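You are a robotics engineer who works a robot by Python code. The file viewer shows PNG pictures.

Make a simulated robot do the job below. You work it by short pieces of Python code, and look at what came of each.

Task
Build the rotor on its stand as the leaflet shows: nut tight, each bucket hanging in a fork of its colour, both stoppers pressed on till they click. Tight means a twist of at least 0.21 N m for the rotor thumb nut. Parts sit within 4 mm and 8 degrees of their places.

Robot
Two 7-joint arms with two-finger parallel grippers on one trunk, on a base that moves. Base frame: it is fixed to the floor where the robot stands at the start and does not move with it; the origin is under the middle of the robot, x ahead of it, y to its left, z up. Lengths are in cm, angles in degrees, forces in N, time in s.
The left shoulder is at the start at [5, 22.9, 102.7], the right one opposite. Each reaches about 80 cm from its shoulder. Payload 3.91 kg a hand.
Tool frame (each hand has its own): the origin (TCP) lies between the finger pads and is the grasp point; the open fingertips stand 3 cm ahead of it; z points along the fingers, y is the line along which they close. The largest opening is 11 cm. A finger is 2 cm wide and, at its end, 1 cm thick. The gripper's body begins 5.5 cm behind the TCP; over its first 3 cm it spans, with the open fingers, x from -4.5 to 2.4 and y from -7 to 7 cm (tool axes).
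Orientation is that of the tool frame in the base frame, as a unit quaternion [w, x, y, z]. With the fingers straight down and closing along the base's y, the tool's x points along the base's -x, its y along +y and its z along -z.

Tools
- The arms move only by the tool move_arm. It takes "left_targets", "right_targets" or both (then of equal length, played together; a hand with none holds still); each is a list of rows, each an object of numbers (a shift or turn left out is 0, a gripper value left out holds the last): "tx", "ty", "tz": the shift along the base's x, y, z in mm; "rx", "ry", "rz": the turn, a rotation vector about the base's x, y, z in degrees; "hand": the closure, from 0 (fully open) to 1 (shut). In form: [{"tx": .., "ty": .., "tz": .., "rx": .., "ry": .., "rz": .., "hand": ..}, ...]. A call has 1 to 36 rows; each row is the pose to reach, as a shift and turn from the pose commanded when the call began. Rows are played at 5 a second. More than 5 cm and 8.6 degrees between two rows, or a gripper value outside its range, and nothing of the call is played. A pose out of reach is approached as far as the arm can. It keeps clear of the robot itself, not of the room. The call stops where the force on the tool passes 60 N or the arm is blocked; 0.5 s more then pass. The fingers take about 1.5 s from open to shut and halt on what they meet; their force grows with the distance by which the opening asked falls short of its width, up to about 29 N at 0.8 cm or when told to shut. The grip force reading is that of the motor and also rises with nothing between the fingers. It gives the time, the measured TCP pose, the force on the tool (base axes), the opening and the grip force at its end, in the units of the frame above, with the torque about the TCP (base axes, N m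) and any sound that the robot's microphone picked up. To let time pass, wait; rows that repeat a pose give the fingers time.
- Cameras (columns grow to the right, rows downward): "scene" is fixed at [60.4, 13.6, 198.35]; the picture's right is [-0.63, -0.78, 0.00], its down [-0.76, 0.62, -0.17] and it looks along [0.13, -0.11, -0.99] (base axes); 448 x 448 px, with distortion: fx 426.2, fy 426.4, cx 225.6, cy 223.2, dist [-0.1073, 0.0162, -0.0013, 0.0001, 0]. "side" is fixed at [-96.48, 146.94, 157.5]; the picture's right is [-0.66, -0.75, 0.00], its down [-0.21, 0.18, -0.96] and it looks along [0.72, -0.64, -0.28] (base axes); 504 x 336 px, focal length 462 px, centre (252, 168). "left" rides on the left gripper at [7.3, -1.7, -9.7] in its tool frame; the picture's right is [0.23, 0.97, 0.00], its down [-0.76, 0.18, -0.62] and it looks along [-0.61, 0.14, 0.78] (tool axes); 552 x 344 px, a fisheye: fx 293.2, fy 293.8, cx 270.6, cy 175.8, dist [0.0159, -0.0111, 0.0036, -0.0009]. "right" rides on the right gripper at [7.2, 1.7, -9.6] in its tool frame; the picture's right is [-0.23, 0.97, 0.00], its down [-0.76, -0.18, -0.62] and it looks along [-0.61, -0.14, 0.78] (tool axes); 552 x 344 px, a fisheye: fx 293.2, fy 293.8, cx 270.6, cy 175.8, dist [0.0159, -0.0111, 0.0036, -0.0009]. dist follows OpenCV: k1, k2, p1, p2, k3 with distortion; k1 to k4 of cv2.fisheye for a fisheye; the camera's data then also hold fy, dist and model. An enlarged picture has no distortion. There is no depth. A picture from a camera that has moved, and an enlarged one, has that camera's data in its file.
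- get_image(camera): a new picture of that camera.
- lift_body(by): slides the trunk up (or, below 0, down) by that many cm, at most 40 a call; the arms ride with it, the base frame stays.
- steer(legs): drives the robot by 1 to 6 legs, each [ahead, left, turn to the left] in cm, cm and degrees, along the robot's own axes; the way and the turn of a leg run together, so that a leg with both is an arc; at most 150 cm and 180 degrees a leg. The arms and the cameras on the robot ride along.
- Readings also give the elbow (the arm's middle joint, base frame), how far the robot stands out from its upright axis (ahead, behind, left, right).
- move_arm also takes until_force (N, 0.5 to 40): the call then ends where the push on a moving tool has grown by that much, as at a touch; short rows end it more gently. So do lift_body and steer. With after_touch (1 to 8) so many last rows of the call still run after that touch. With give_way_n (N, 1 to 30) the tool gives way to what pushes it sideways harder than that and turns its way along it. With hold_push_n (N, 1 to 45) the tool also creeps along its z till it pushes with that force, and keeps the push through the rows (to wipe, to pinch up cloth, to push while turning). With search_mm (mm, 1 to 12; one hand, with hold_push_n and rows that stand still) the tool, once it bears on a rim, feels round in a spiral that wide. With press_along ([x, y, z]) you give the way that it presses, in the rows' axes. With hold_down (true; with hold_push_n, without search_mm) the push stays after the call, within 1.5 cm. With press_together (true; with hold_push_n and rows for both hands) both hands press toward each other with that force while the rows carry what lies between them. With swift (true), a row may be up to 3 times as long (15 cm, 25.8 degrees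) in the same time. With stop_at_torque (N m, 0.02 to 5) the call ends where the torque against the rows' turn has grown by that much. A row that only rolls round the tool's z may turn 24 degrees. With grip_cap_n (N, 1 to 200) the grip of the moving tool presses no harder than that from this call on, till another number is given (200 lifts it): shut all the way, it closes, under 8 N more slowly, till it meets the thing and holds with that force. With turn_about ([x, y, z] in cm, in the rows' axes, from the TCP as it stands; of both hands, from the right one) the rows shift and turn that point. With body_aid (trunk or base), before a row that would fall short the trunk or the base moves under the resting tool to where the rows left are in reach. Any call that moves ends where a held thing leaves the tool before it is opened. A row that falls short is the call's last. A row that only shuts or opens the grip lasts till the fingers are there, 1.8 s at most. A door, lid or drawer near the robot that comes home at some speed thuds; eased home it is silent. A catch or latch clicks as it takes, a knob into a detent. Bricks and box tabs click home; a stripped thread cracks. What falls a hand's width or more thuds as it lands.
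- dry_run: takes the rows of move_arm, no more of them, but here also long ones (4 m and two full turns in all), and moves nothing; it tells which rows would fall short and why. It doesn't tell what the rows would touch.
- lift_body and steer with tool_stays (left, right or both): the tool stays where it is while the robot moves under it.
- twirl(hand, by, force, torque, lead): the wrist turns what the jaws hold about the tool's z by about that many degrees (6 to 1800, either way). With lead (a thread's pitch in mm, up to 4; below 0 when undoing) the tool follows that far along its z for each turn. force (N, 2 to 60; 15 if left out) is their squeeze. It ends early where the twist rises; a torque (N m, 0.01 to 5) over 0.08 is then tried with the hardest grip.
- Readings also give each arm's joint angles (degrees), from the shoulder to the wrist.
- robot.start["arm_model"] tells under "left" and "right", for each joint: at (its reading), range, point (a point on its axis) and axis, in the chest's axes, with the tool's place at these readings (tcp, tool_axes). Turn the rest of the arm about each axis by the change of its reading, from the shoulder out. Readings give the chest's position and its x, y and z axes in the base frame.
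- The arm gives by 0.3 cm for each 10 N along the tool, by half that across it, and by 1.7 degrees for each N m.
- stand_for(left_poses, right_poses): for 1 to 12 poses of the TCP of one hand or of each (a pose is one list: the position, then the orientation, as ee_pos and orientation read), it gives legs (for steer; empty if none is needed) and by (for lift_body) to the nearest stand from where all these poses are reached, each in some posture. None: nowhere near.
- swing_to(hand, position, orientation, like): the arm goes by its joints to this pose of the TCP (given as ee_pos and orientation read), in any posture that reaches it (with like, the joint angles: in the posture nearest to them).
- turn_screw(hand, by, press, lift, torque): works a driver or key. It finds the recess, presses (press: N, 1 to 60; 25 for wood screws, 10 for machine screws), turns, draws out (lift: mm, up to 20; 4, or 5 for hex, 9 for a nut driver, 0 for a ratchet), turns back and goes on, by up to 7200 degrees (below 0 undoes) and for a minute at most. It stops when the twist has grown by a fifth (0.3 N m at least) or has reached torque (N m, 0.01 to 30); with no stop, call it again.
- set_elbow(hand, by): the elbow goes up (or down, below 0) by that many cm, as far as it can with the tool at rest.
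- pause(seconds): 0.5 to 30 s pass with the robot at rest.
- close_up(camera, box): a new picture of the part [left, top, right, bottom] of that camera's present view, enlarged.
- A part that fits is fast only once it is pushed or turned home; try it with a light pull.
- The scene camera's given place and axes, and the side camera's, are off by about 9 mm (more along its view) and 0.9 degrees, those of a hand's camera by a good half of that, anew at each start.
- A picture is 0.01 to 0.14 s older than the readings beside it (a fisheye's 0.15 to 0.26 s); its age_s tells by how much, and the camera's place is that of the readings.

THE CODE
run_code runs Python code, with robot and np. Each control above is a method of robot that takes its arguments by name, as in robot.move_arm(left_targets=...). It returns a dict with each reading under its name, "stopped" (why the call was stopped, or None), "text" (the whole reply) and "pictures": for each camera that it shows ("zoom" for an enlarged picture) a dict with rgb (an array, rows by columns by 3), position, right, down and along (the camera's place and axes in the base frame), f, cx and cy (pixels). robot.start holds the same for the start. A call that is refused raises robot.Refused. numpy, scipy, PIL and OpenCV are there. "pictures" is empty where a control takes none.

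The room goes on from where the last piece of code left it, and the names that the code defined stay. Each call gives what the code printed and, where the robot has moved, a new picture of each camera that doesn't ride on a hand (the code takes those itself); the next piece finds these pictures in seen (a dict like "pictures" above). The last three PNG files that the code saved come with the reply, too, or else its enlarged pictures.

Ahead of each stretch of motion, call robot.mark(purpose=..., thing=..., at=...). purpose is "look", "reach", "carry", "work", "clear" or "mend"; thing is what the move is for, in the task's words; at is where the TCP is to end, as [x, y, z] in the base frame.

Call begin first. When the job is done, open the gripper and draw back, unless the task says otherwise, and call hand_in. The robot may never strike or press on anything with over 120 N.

Request:
begin()

```text
The code runs in /workdir/runs/start0.
time_s: 0.0
left_ee_pos: [38.39, 15.98, 109.02]
left_orientation: [0.001, -0.001, 1.0, 0.0]
left_force: [-0.5, -0.4, -0.4]
left_torque: [-0.02, -0.05, -0.03]
left_grip_width: 10.99
left_finger_force: 0.1
left_joint angles: [116.1, 38.3, -75.4, 99.5, -62.4, 115.2, -109.8]
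left_elbow: [27.88, 40.6, 114.47]
right_ee_pos: [36.13, -20.63, 112.73]
right_orientation: [0.0, 0.0, 1.0, 0.0]
right_force: [-0.4, -0.2, 0.7]
right_torque: [0.0, 0.01, 0.02]
right_grip_width: 10.99
right_finger_force: 0.2
right_joint angles: [131.1, 45.6, -87.4, 99.0, -53.9, 115.2, -117.5]
right_elbow: [22.67, -43.68, 118.2]
trunk travel left (down, up): [-24.7, 25.6]
robot x, y, heading: [-0.07, -0.22, 0.2]
stands out: [43.0, 29.5, 47.3, 50.0]
chest position: [0.0, 0.01, 102.68]
chest axes: [[1.0, 0.0, 0.0], [0.0, 1.0, 0.0], [0.0, 0.0, 1.0]]
at 0 s; pictures: scene, side
```

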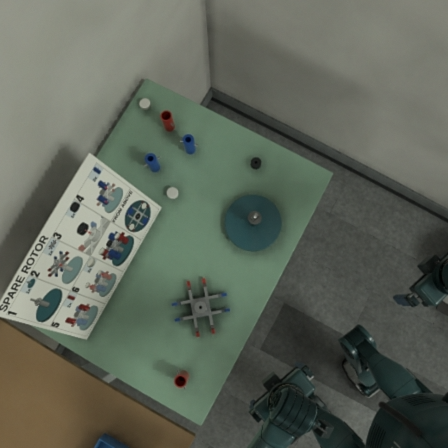

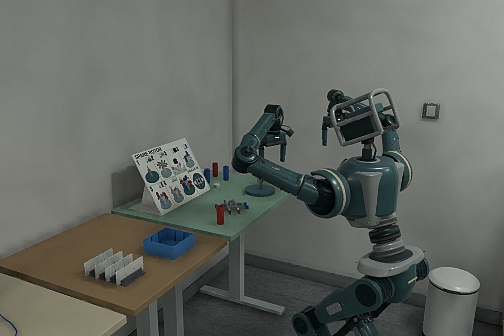

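```python
from PIL import Image
import cv2, json
def save(p, name, scale=1):
    im = Image.fromarray(p['rgb'] if isinstance(p, dict) else p)
    if scale!=1: im = im.resize((int(im.width*scale), int(im.height*scale)), Image.LANCZOS)
    im.save(name)
print(robot.start.keys())
for k,v in robot.start['pictures'].items():
    print(k, {a:b for a,b in v.items() if a!='rgb'})
r = robot.close_up(camera='scene', box=[0,150,190,340])
print(r['text'])
z=r['pictures']['zoom']; print({a:b for a,b in z.items() if a!='rgb'}, z['rgb'].shape)
save(z,'leaf_scene.png',2)
r = robot.close_up(camera='side', box=[125,132,215,222])
z2=r['pictures']['zoom']; print({a:b for a,b in z2.items() if a!='rgb'}, z2['rgb'].shape)
save(z2,'leaf_side.png',2)
print(robot.start['arm_model'])
```

```text
dict_keys(['stopped', 'text', 'time_s', 'left_ee_pos', 'left_orientation', 'left_force', 'left_torque', 'left_grip_width', 'left_finger_force', 'left_joint angles', 'left_elbow', 'right_ee_pos', 'right_orientation', 'right_force', 'right_torque', 'right_grip_width', 'right_finger_force', 'right_joint angles', 'right_elbow', 'trunk travel left (down, up)', 'robot x, y, heading', 'stands out', 'chest position', 'chest axes', 'pictures', 'arm_model'])
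scene {'position': array([ 60.4 ,  13.6 , 198.35]), 'right': array([-0.6319, -0.775 ,  0.    ]), 'down': array([-0.764 ,  0.6229, -0.1683]), 'along': array([ 0.1304, -0.1063, -0.9857]), 'f': 426.2, 'cx': 225.6, 'cy': 223.2, 'fy': 426.4, 'dist': array([-1.073e-01,  1.620e-02, -1.300e-03,  1.000e-04,  0.000e+00]), 'model': 'radial', 'age_s': 0.123}
right {'position': array([ 28.89, -19.11, 122.26]), 'right': array([ 2.272e-01,  9.739e-01, -2.000e-04]), 'down': array([ 0.7616, -0.1776,  0.6232]), 'along': array([ 0.6069, -0.1418, -0.782 ]), 'f': 293.2, 'cx': 270.6, 'cy': 175.8, 'fy': 293.8, 'dist': array([ 0.0159, -0.0111,  0.0036, -0.0009]), 'model': 'fisheye', 'age_s': 0.175}
left {'position': array([ 31.21,  14.35, 118.59]), 'right': array([-0.2281,  0.9736, -0.0016]), 'down': array([0.76  , 0.1791, 0.6248]), 'along': array([ 0.6087,  0.1413, -0.7808]), 'f': 293.2, 'cx': 270.6, 'cy': 175.8, 'fy': 293.8, 'dist': array([ 0.0159, -0.0111,  0.0036, -0.0009]), 'model': 'fisheye', 'age_s': 0.256}
side {'position': array([-96.48, 146.94, 157.5 ]), 'right': array([-0.6608, -0.7506,  0.    ]), 'down': array([-0.2075,  0.1827, -0.961 ]), 'along': array([ 0.7213, -0.635 , -0.2764]), 'f': 461.6, 'cx': 252.0, 'cy': 168.0, 'age_s': 0.127}
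2.25 times; it has an f, cx and cy of its own
{'position': array([ 60.4 ,  13.6 , 198.35]), 'right': array([-0.6319, -0.775 ,  0.    ]), 'down': array([-0.764 ,  0.6229, -0.1683]), 'along': array([ 0.1304, -0.1063, -0.9857]), 'f': 958.0, 'cx': 528.1, 'cy': 171.8, 'age_s': 0.123} (448, 448, 3)
{'position': array([-96.48, 146.94, 157.5 ]), 'right': array([-0.6608, -0.7506,  0.    ]), 'down': array([-0.2075,  0.1827, -0.961 ]), 'along': array([ 0.7213, -0.635 , -0.2764]), 'f': 1723.2, 'cx': 558.1, 'cy': 134.4, 'age_s': 0.127} (336, 504, 3)
{'left': {'at': [116.07, 38.32, -75.42, 99.5, -62.39, 115.16, -109.78], 'range': [[-66.0, 170.0], [-23.0, 147.0], [-147.0, 147.0], [2.0, 144.0], [-164.0, 164.0], [-115.0, 115.0], [-172.0, 172.0]], 'point': [[5.0, 16.46, 0.0], [5.0, 22.9, 0.0], [11.55, 28.67, 3.21], [27.7, 40.6, 11.67], [32.17, 33.4, 16.6], [38.42, 16.04, 25.3], [38.43, 16.04, 19.8]], 'axis': [[0.0, -1.0, 0.0], [-0.4395, 0.0, 0.8982], [-0.7047, -0.62, -0.3448], [0.5656, -0.1975, -0.8007], [-0.3062, 0.8512, -0.4262], [0.9407, 0.3393, 0.0019], [-0.0022, 0.0005, 1.0]], 'slides': [False, False, False, False, False, False, False], 'tcp': [38.46, 16.03, 6.3], 'tool_axes': [[-1.0, -0.0009, -0.0022], [-0.0009, 1.0, -0.0005], [0.0022, -0.0005, -1.0]]}, 'right': {'at': [131.11, 45.59, -87.35, 99.01, -53.89, 115.16, -117.55], 'range': [[-66.0, 170.0], [-23.0, 147.0], [-147.0, 147.0], [2.0, 144.0], [-164.0, 164.0], [-115.0, 115.0], [-172.0, 172.0]], 'point': [[5.0, -16.46, 0.0], [5.0, -22.9, 0.0], [9.9, -29.54, 4.28], [22.36, -43.65, 15.27], [27.58, -37.13, 20.43], [36.11, -20.77, 29.11], [36.11, -20.76, 23.61]], 'axis': [[0.0, -1.0, 0.0], [0.6575, 0.0, -0.7534], [0.5273, -0.7143, 0.4602], [-0.6817, -0.0323, 0.7309], [0.4184, 0.8023, 0.4257], [-0.8867, 0.4624, -0.0001], [0.0004, 0.0004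, -1.0]], 'slides': [False, False, False, False, False, False, False], 'tcp': [36.12, -20.76, 10.11], 'tool_axes': [[-1.0, -0.0001, -0.0004], [-0.0001, 1.0, 0.0004], [0.0004, 0.0004, -1.0]]}}
at 0 s; pictures: leaf_scene.png, leaf_side.png
```

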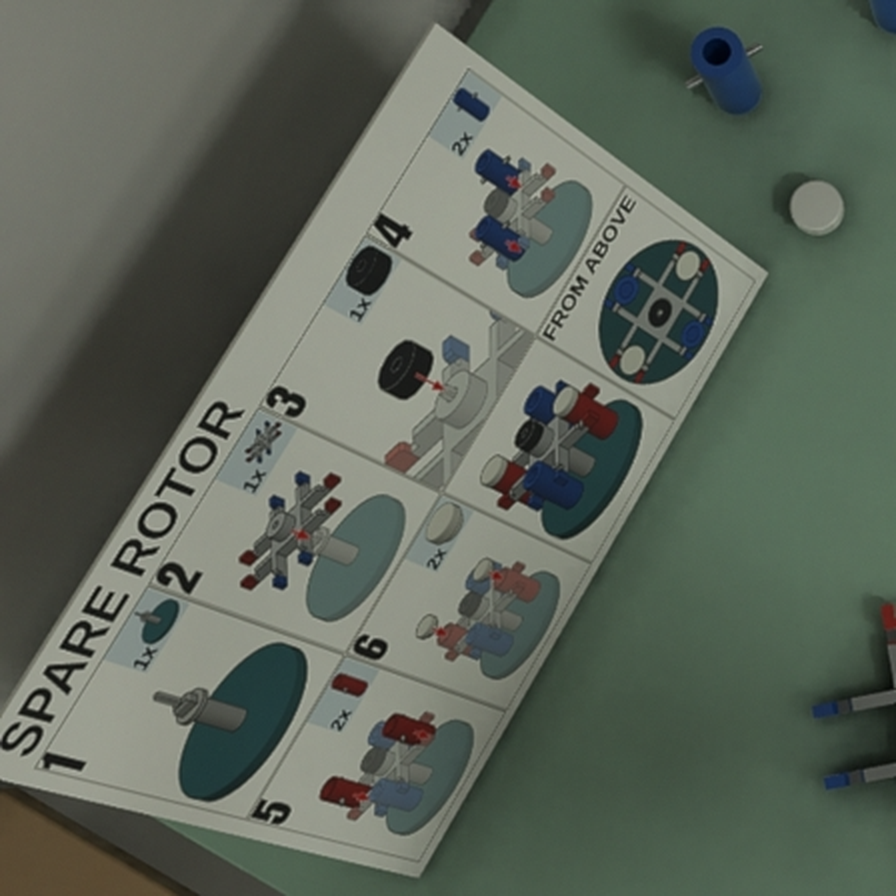

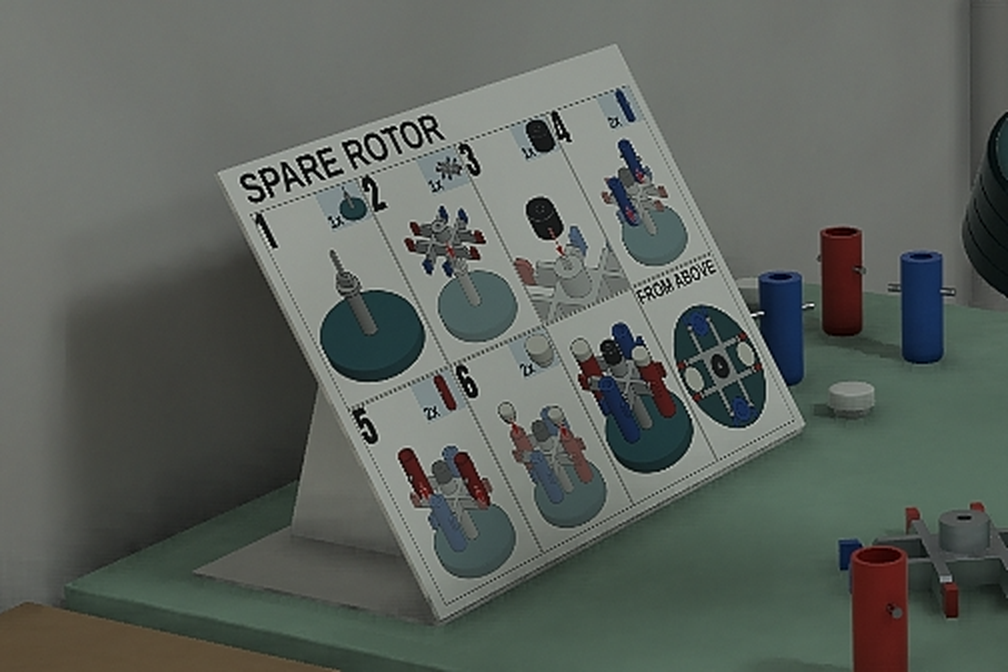

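```python
def camR(p): return np.array([p['right'],p['down'],p['along']],float)
def proj(p, X):
    X=np.asarray(X,float); sh=X.shape[:-1]
    c=(X.reshape(-1,3)-p['position'])@camR(p).T
    x=c[:,0]/c[:,2]; y=c[:,1]/c[:,2]
    m=p.get('model')
    if m=='radial':
        k1,k2,p1,p2,k3=p['dist']; r2=x*x+y*y; s=1+k1*r2+k2*r2**2+k3*r2**3
        x,y=x*s+2*p1*x*y+p2*(r2+2*x*x), y*s+p1*(r2+2*y*y)+2*p2*x*y
    elif m=='fisheye':
        rr=np.hypot(c[:,0],c[:,1])+1e-12; th=np.arctan2(rr,c[:,2]); k=p['dist']
        td=th*(1+k[0]*th**2+k[1]*th**4+k[2]*th**6+k[3]*th**8)
        x=c[:,0]/rr*td; y=c[:,1]/rr*td
    return np.stack([p['f']*x+p['cx'], p.get('fy',p['f'])*y+p['cy']],-1).reshape(*sh,2)
def ray(p,u,v):
    x=(u-p['cx'])/p['f']; y=(v-p['cy'])/p.get('fy',p['f'])
    m=p.get('model')
    if m=='radial':
        o=cv2.undistortPoints(np.array([[[x,y]]],float),np.eye(3),np.array(p['dist']))[0,0]; d=np.array([o[0],o[1],1])
    elif m=='fisheye':
        td=np.hypot(x,y)+1e-12; th=td; k=p['dist']
        for _ in range(20): th=td/(1+k[0]*th**2+k[1]*th**4+k[2]*th**6+k[3]*th**8)
        d=np.array([x/td*np.sin(th),y/td*np.sin(th),np.cos(th)])
    else: d=np.array([x,y,1.])
    d=camR(p).T@d
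    return np.array(p['position'],float), d/np.linalg.norm(d)
def onz(p,u,v,z):
    o,d=ray(p,u,v); return o+d*(z-o[2])/d[2]
def tri(*rays):
    A=np.zeros((3,3)); b=np.zeros(3)
    for o,d in rays:
        M=np.eye(3)-np.outer(d,d); A+=M; b+=M@o
    X=np.linalg.solve(A,b)
    return X,[float(np.linalg.norm(np.cross(X-o,d))) for o,d in rays]
np.set_printoptions(precision=3,suppress=True,linewidth=160)
S0=robot.start['pictures']
TR=tri(ray(z,437/2,24/2),ray(z2,617/2,44/2)); BR=tri(ray(z,767/2,271/2),ray(z2,803/2,424/2)); BL=tri(ray(z,418/2,877/2),ray(z2,441/2,618/2))
print(TR,BR,BL)
TRp,BRp,BLp=TR[0],BR[0],BL[0]; TLp=TRp+BLp-BRp
ex=BRp-BLp; ey=BRp-TRp; print(np.linalg.norm(ex),np.linalg.norm(ey))
W=1600;H=int(W*np.linalg.norm(ey)/np.linalg.norm(ex))
uu,vv=np.meshgrid(np.linspace(-.03,1.03,W),np.linspace(-.03,1.03,H))
P=TLp+uu[...,None]*ex+vv[...,None]*ey
out=np.zeros((H,W,3),np.uint8)
for x0 in (0,50,100):
    for y0 in (150,210,270):
        q=robot.close_up(camera='scene', box=[x0,y0,x0+72,y0+72])['pictures']['zoom']
        m=proj(q,P).astype(np.float32)
        ok=(m[...,0]>2)&(m[...,0]<445)&(m[...,1]>2)&(m[...,1]<445)
        w=cv2.remap(q['rgb'],m[...,0],m[...,1],cv2.INTER_CUBIC)
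        out[ok]=w[ok]
out=np.clip(out.astype(float)*1.5,0,255).astype(np.uint8)
save(out,'leaf.png')
save(S0['left'],'l0.png',2); save(S0['right'],'r0.png',2)
```

```text
(array([104.649,  17.128, 105.955]), [0.45978607087707574, 0.45978607087707796]) (array([90.942, 11.767, 80.035]), [0.35294823047490864, 0.3529482304749248]) (array([74.812, 50.41 , 80.537]), [0.351306686503519, 0.3513066865035313])
41.87633480609552 29.806843765403883
at 0 s; pictures: leaf.png, l0.png, r0.png
```

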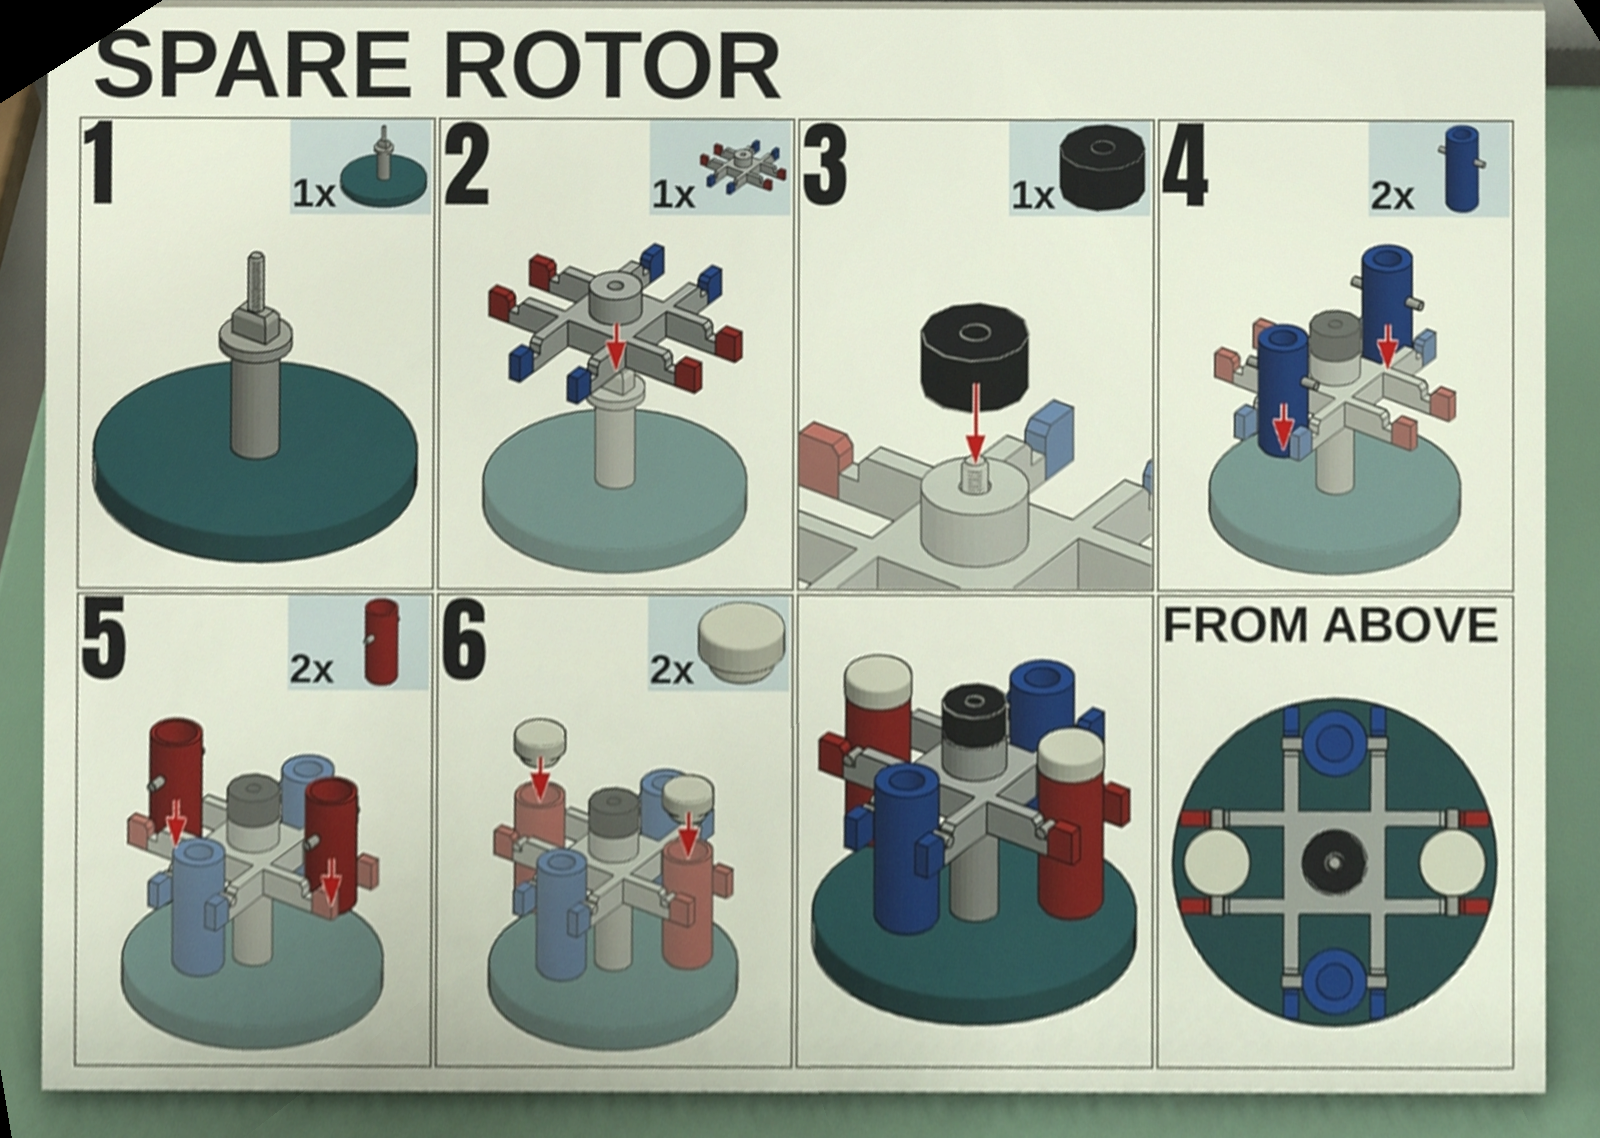

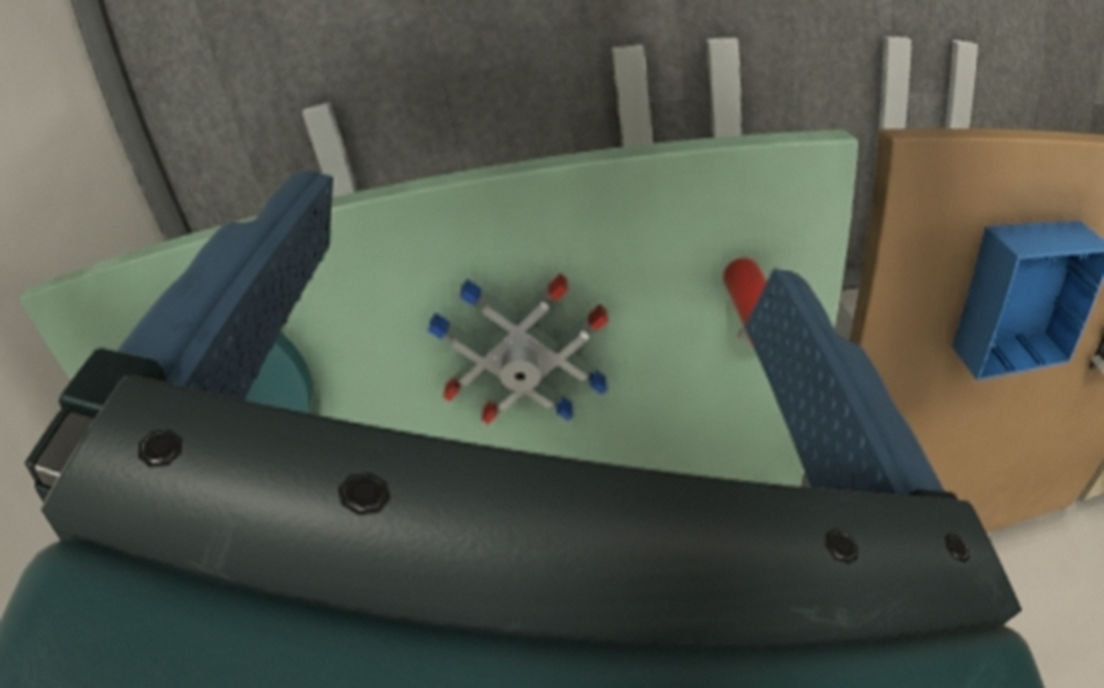

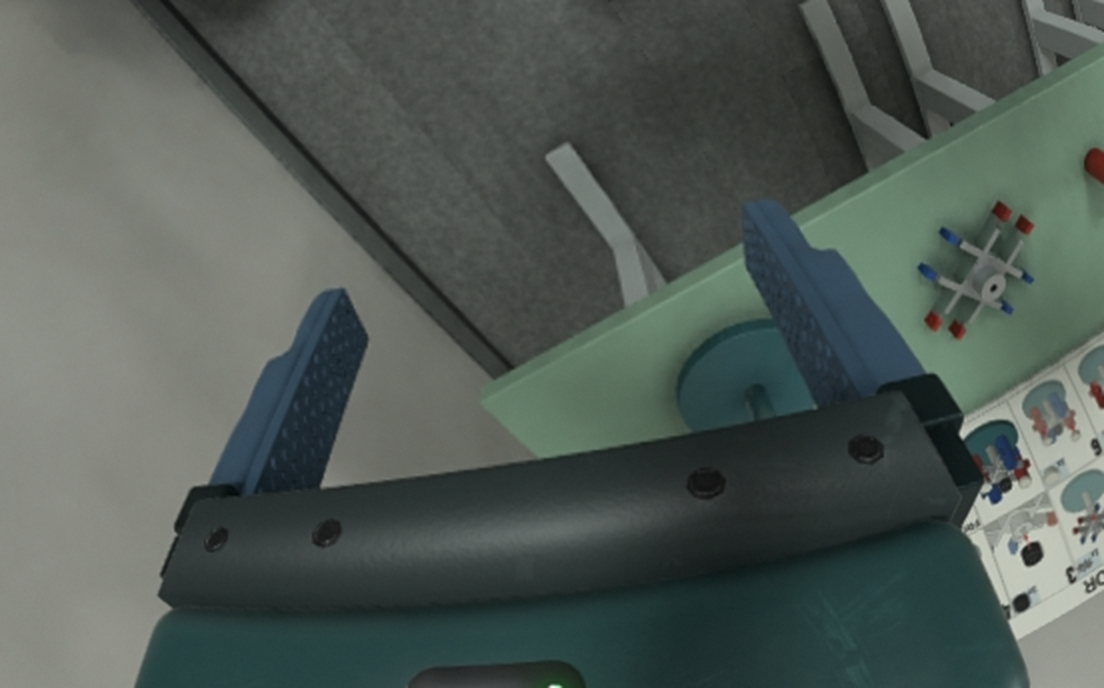

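```python
def zoom(cam,u,v,w,h=None,n=1):
    h=h or w
    qs=[robot.close_up(camera=cam, box=[u-w/2,v-h/2,u+w/2,v+h/2])['pictures']['zoom'] for _ in range(n)]
    q=dict(qs[0]); q['rgb']=np.mean([a['rgb'].astype(float) for a in qs],0).round().astype(np.uint8)
    return q
def mosaic(qs,name,cols=2,scale=2,gain=1.4):
    ims=[cv2.resize(np.clip((q['rgb'] if isinstance(q,dict) else q)*float(gain),0,255).astype(np.uint8),None,fx=scale,fy=scale,interpolation=cv2.INTER_CUBIC) for q in qs]
    h=max(i.shape[0] for i in ims); w=max(i.shape[1] for i in ims)
    rows=(len(ims)+cols-1)//cols
    M=np.zeros((rows*h,cols*w,3),np.uint8)
    for k,i in enumerate(ims):
        M[(k//cols)*h:(k//cols)*h+i.shape[0],(k%cols)*w:(k%cols)*w+i.shape[1]]=i
    save(M,name)
sc_stand=zoom('scene',253,222,72,n=3); sc_rotor=zoom('scene',201,307,72,n=3)
sc_a=zoom('scene',165,120,72,n=3); sc_b=zoom('scene',168,170,72,n=3); sc_nut=zoom('scene',256,163,72,n=3); sc_red=zoom('scene',185,392,72,n=3)
print(sc_stand['f'])
mosaic([sc_stand,sc_rotor],'m1.png')
mosaic([sc_a,sc_b],'m2.png')
mosaic([sc_nut,sc_red],'m3.png')
```

```text
2644.9
at 0 s; pictures: m1.png, m2.png, m3.png
```

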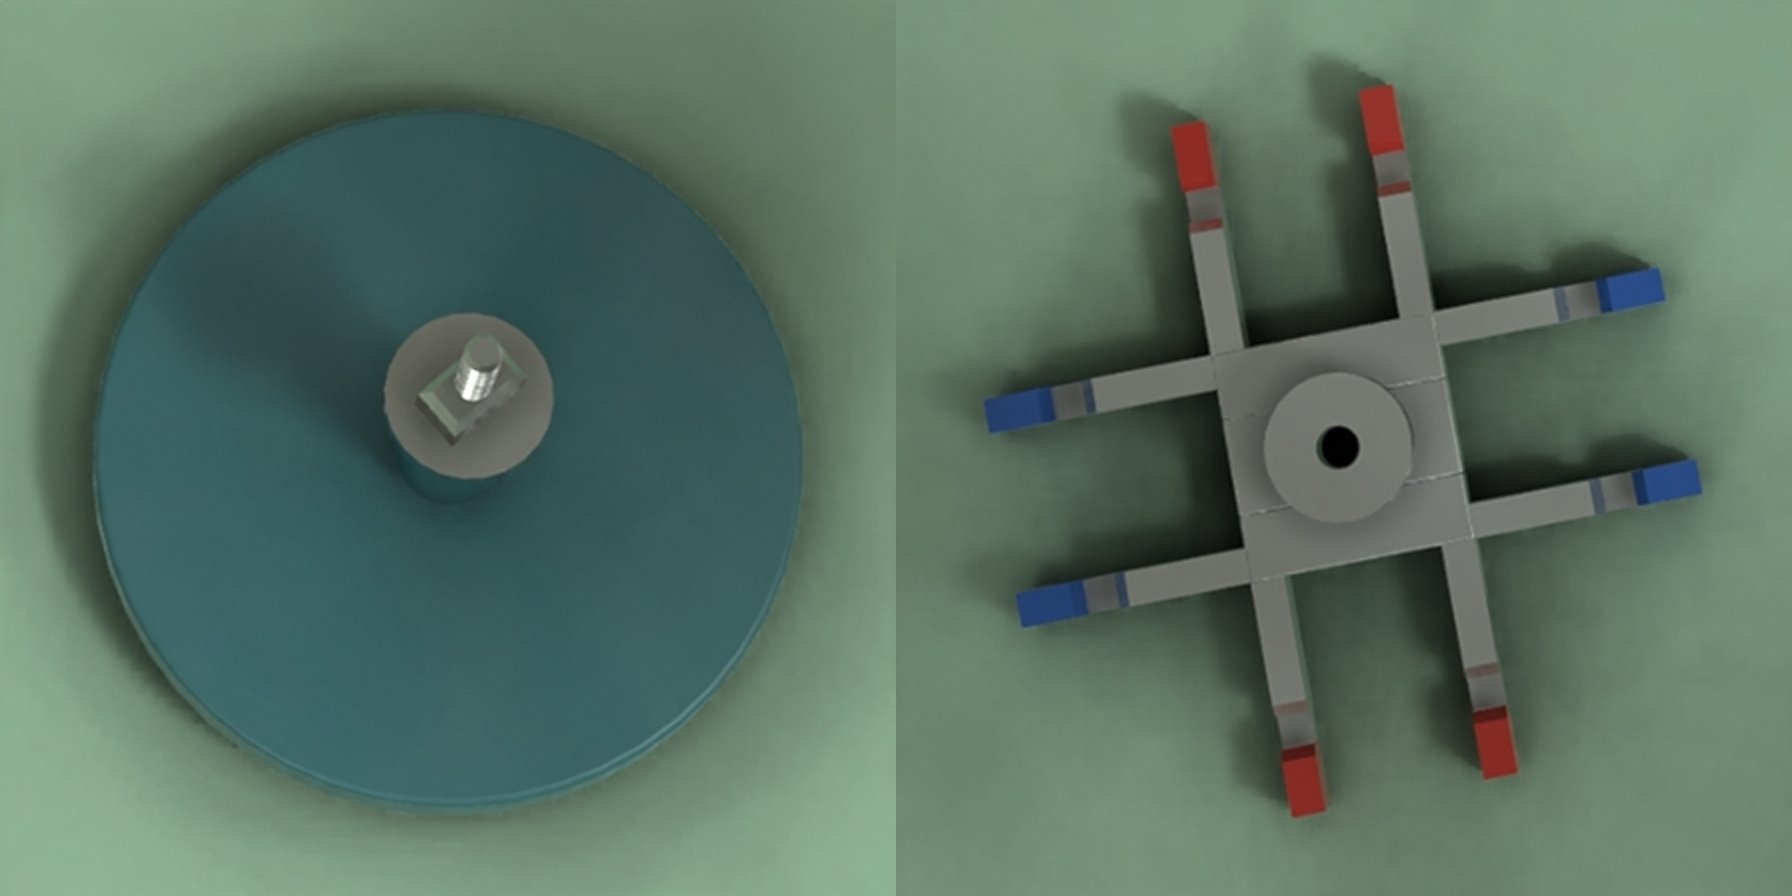

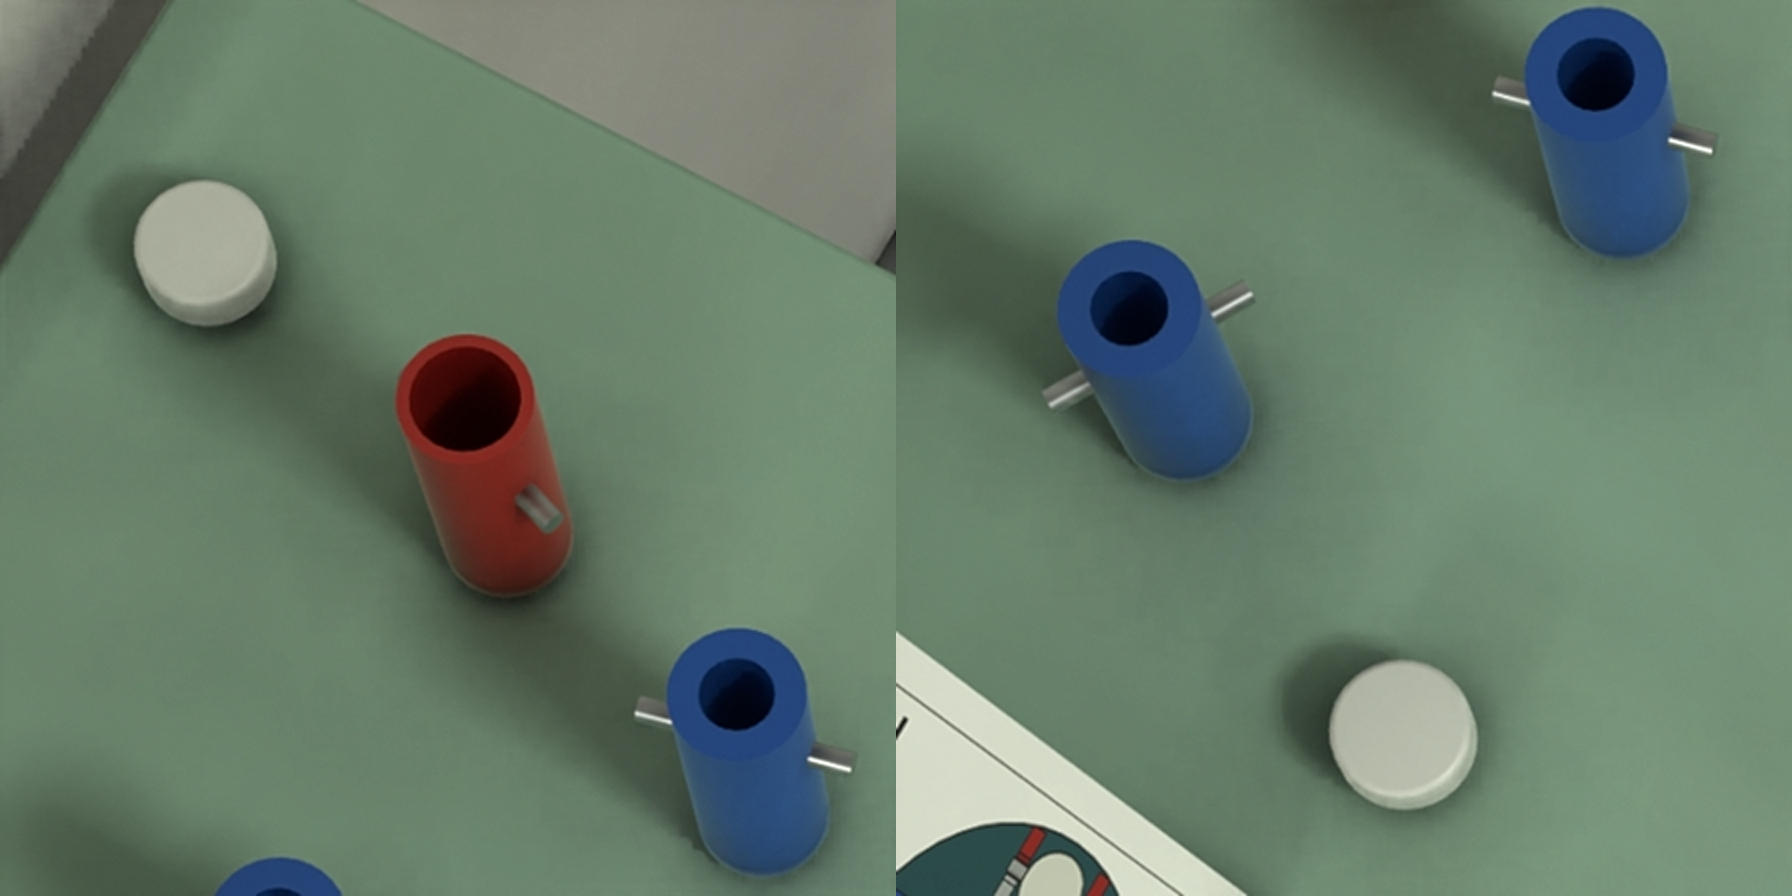

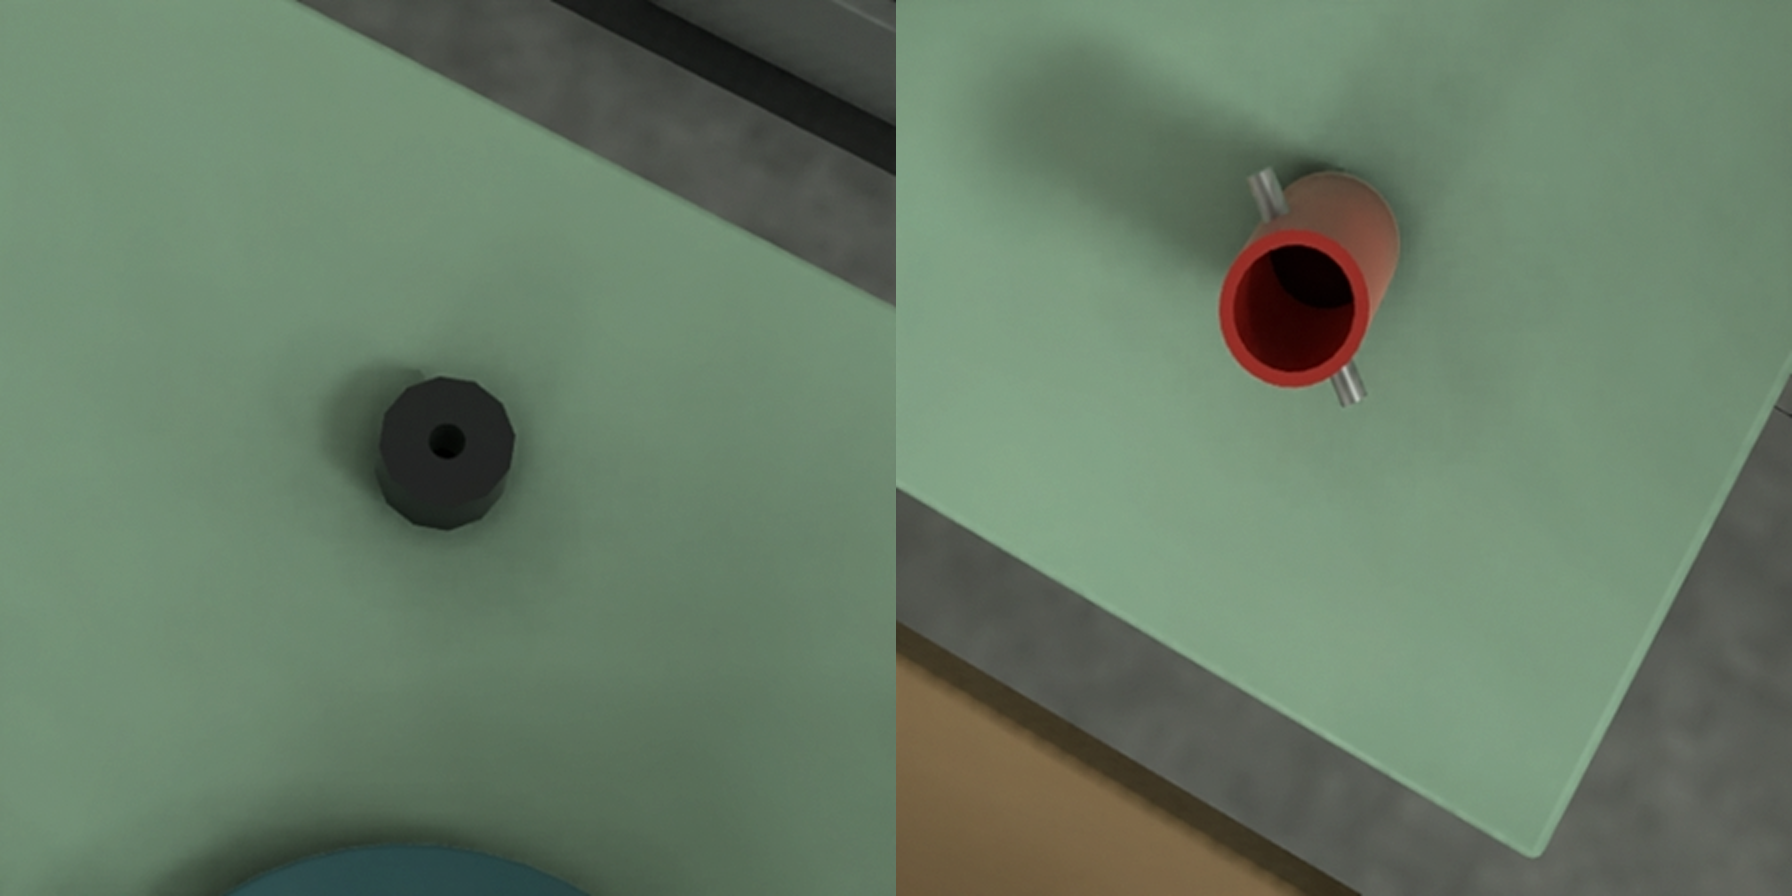

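```python
sd_a=zoom('side',222,180,84,56,n=3); sd_b=zoom('side',240,205,84,56,n=3); sd_c=zoom('side',262,180,84,56,n=3)
print(sd_a['f'])
mosaic([sd_a],'m1.png',1,3);mosaic([sd_b],'m2.png',1,3);mosaic([sd_c],'m3.png',1,3)
```

```text
2769.5
at 0 s; pictures: m1.png, m2.png, m3.png
```

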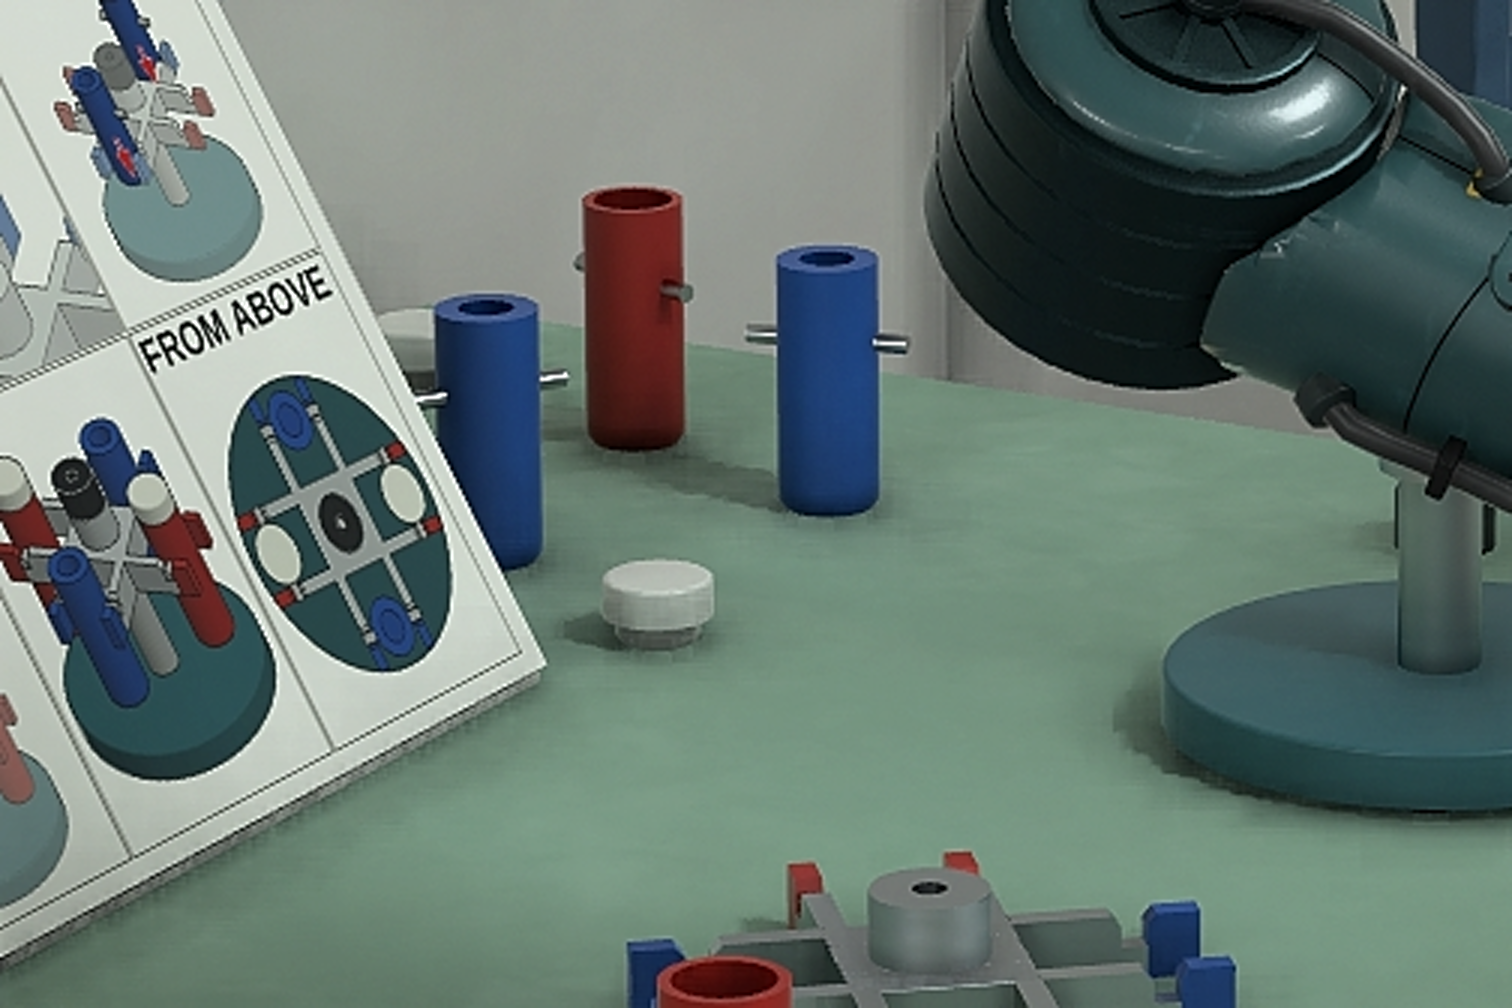

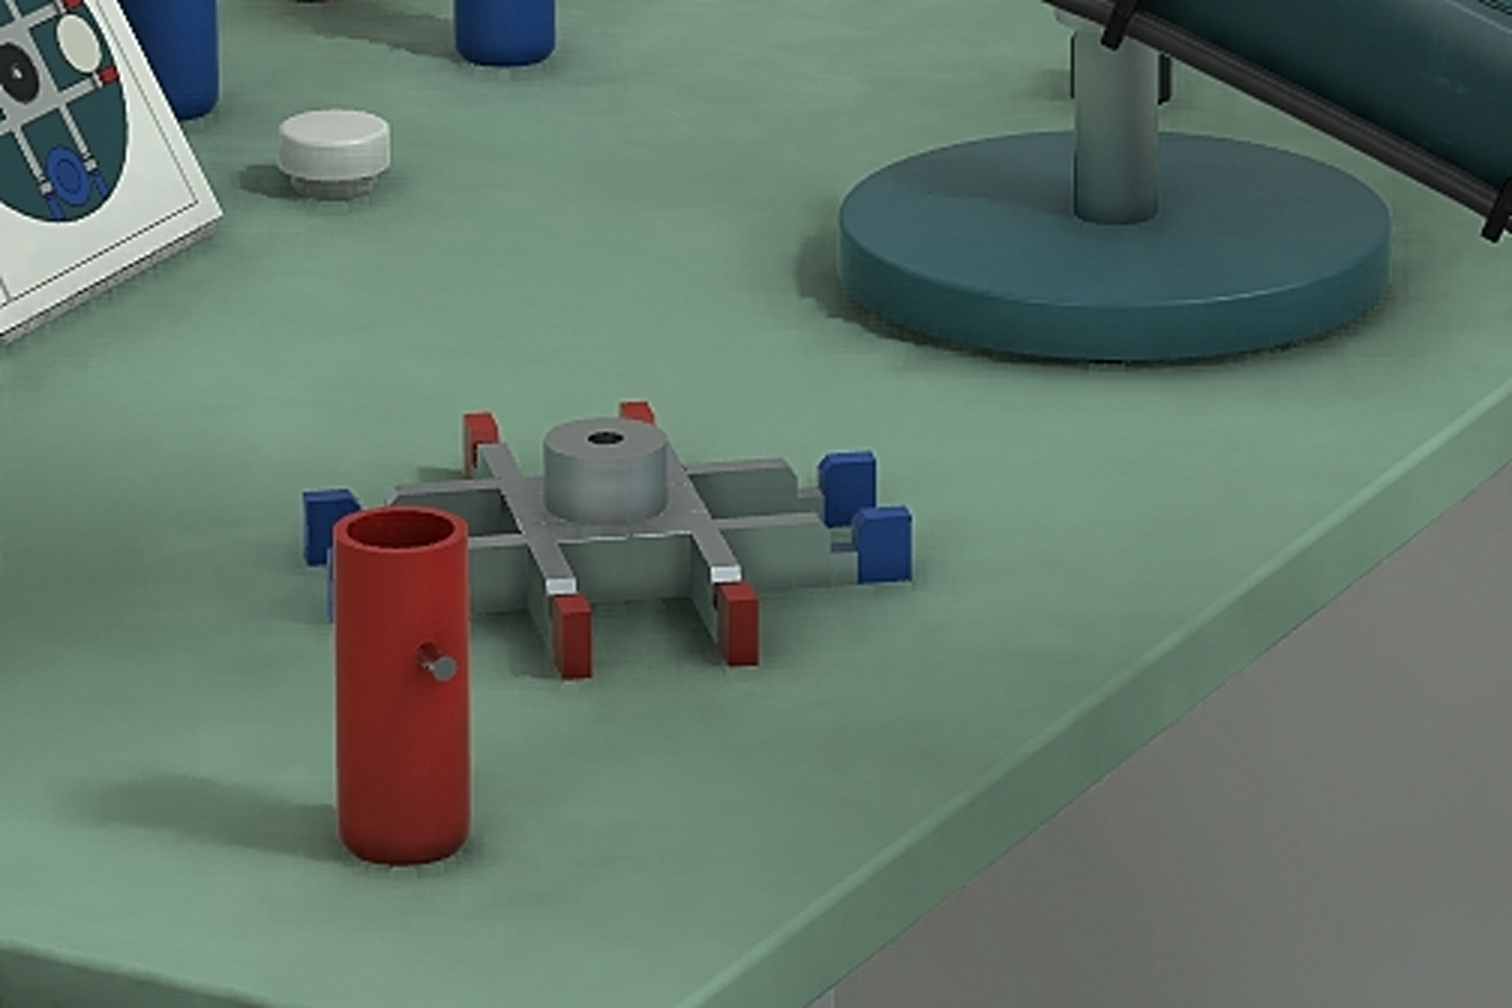

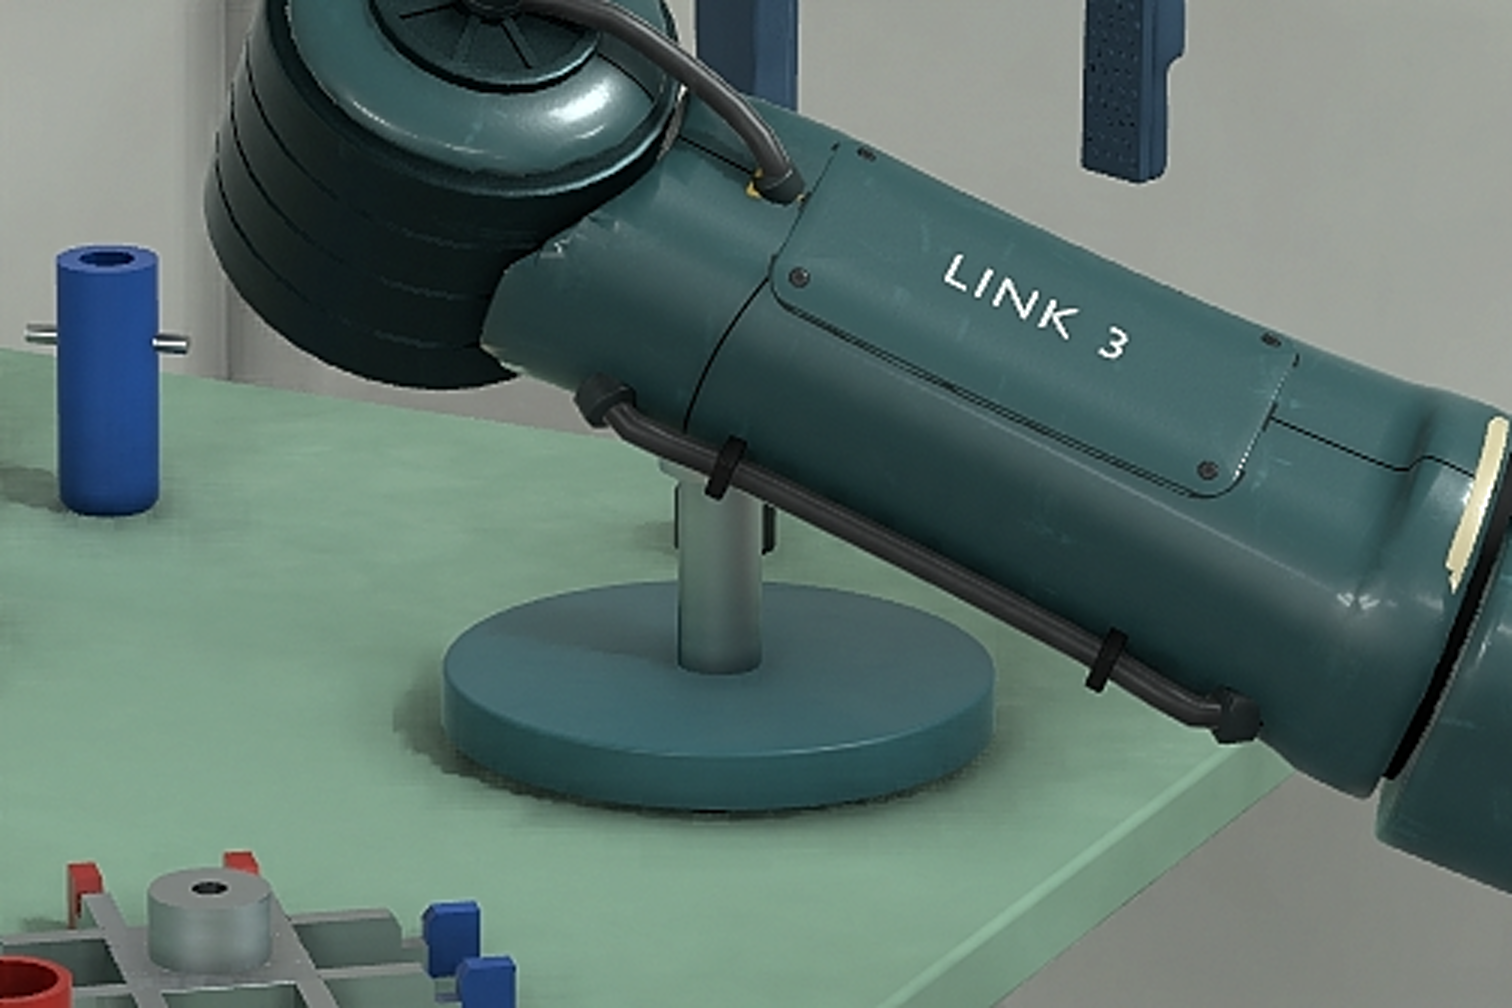

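```python
def px(u,v,s,ox=0,oy=0): return ((u-ox+0.5)/s-0.5,(v-oy+0.5)/s-0.5)
pts={
'rotor':(ray(sc_rotor,*px(1338,447,2,896)),ray(sd_b,*px(605,438,3))),
'red1':(ray(sc_red,*px(1294,309,2,896)),ray(sd_b,*px(401,528,3))),
'red2':(ray(sc_a,*px(465,399,2)),ray(sd_a,*px(633,198,3))),
'blueR':(ray(sc_a,*px(737,694,2)),ray(sd_a,*px(827,258,3))),
'blueL':(ray(sc_b,*px(1129,308,2,896)),ray(sd_a,*px(486,307,3))),
'stop1':(ray(sc_b,*px(1399,728,2,896)),ray(sd_a,*px(658,576,3))),
'stop2':(ray(sc_a,*px(201,243,2)),ray(sd_a,*px(422,320,3))),
'standdisc':(ray(sc_stand,*px(450,457,2)),ray(sd_b,*px(1115,212,3))),
}
for k,v in pts.items(): print(k,tri(*v))
def leafcrop(u0,v0,u1,v1,W=800):
    H=int(W*(v1-v0)*np.linalg.norm(ey)/((u1-u0)*np.linalg.norm(ex)))
    uu,vv=np.meshgrid(np.linspace(u0,u1,W),np.linspace(v0,v1,H))
    P=TLp+uu[...,None]*ex+vv[...,None]*ey
    c=proj(S0['scene'],P[H//2,W//2])
    q=zoom('scene',max(36,c[0]),c[1],72,n=4)
    m=proj(q,P).astype(np.float32)
    return cv2.remap(q['rgb'],m[...,0],m[...,1],cv2.INTER_CUBIC)
mosaic([leafcrop(.07,.17,.21,.37),leafcrop(.28,.16,.48,.44)],'m1.png',2,1,1.5)
k=zoom('scene',255,217,24,n=6)
mosaic([k],'m2.png',1,2,1.5)
```

```text
rotor (array([62.076, 20.504, 83.111]), [0.33632514825395077, 0.3363251482539388])
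red1 (array([50.758, 35.759, 87.69 ]), [0.33898165164576255, 0.33898165164575633])
red2 (array([108.783,  -5.049,  87.371]), [0.45812729424147103, 0.45812729424146204])
blueR (array([99.368, -5.48 , 87.289]), [0.44308013100844024, 0.4430801310084441])
blueL (array([101.578,   5.893,  87.439]), [0.4281354640328566, 0.42813546403283437])
stop1 (array([91.975,  6.801, 81.389]), [0.42349154683175877, 0.42349154683176055])
stop2 (array([118.498,  -3.549,  81.523]), [0.49375974913776566, 0.4937597491377426])
standdisc (array([70.897, -5.364, 81.256]), [0.35974313092823956, 0.3597431309282698])
at 0 s; pictures: m1.png, m2.png
```

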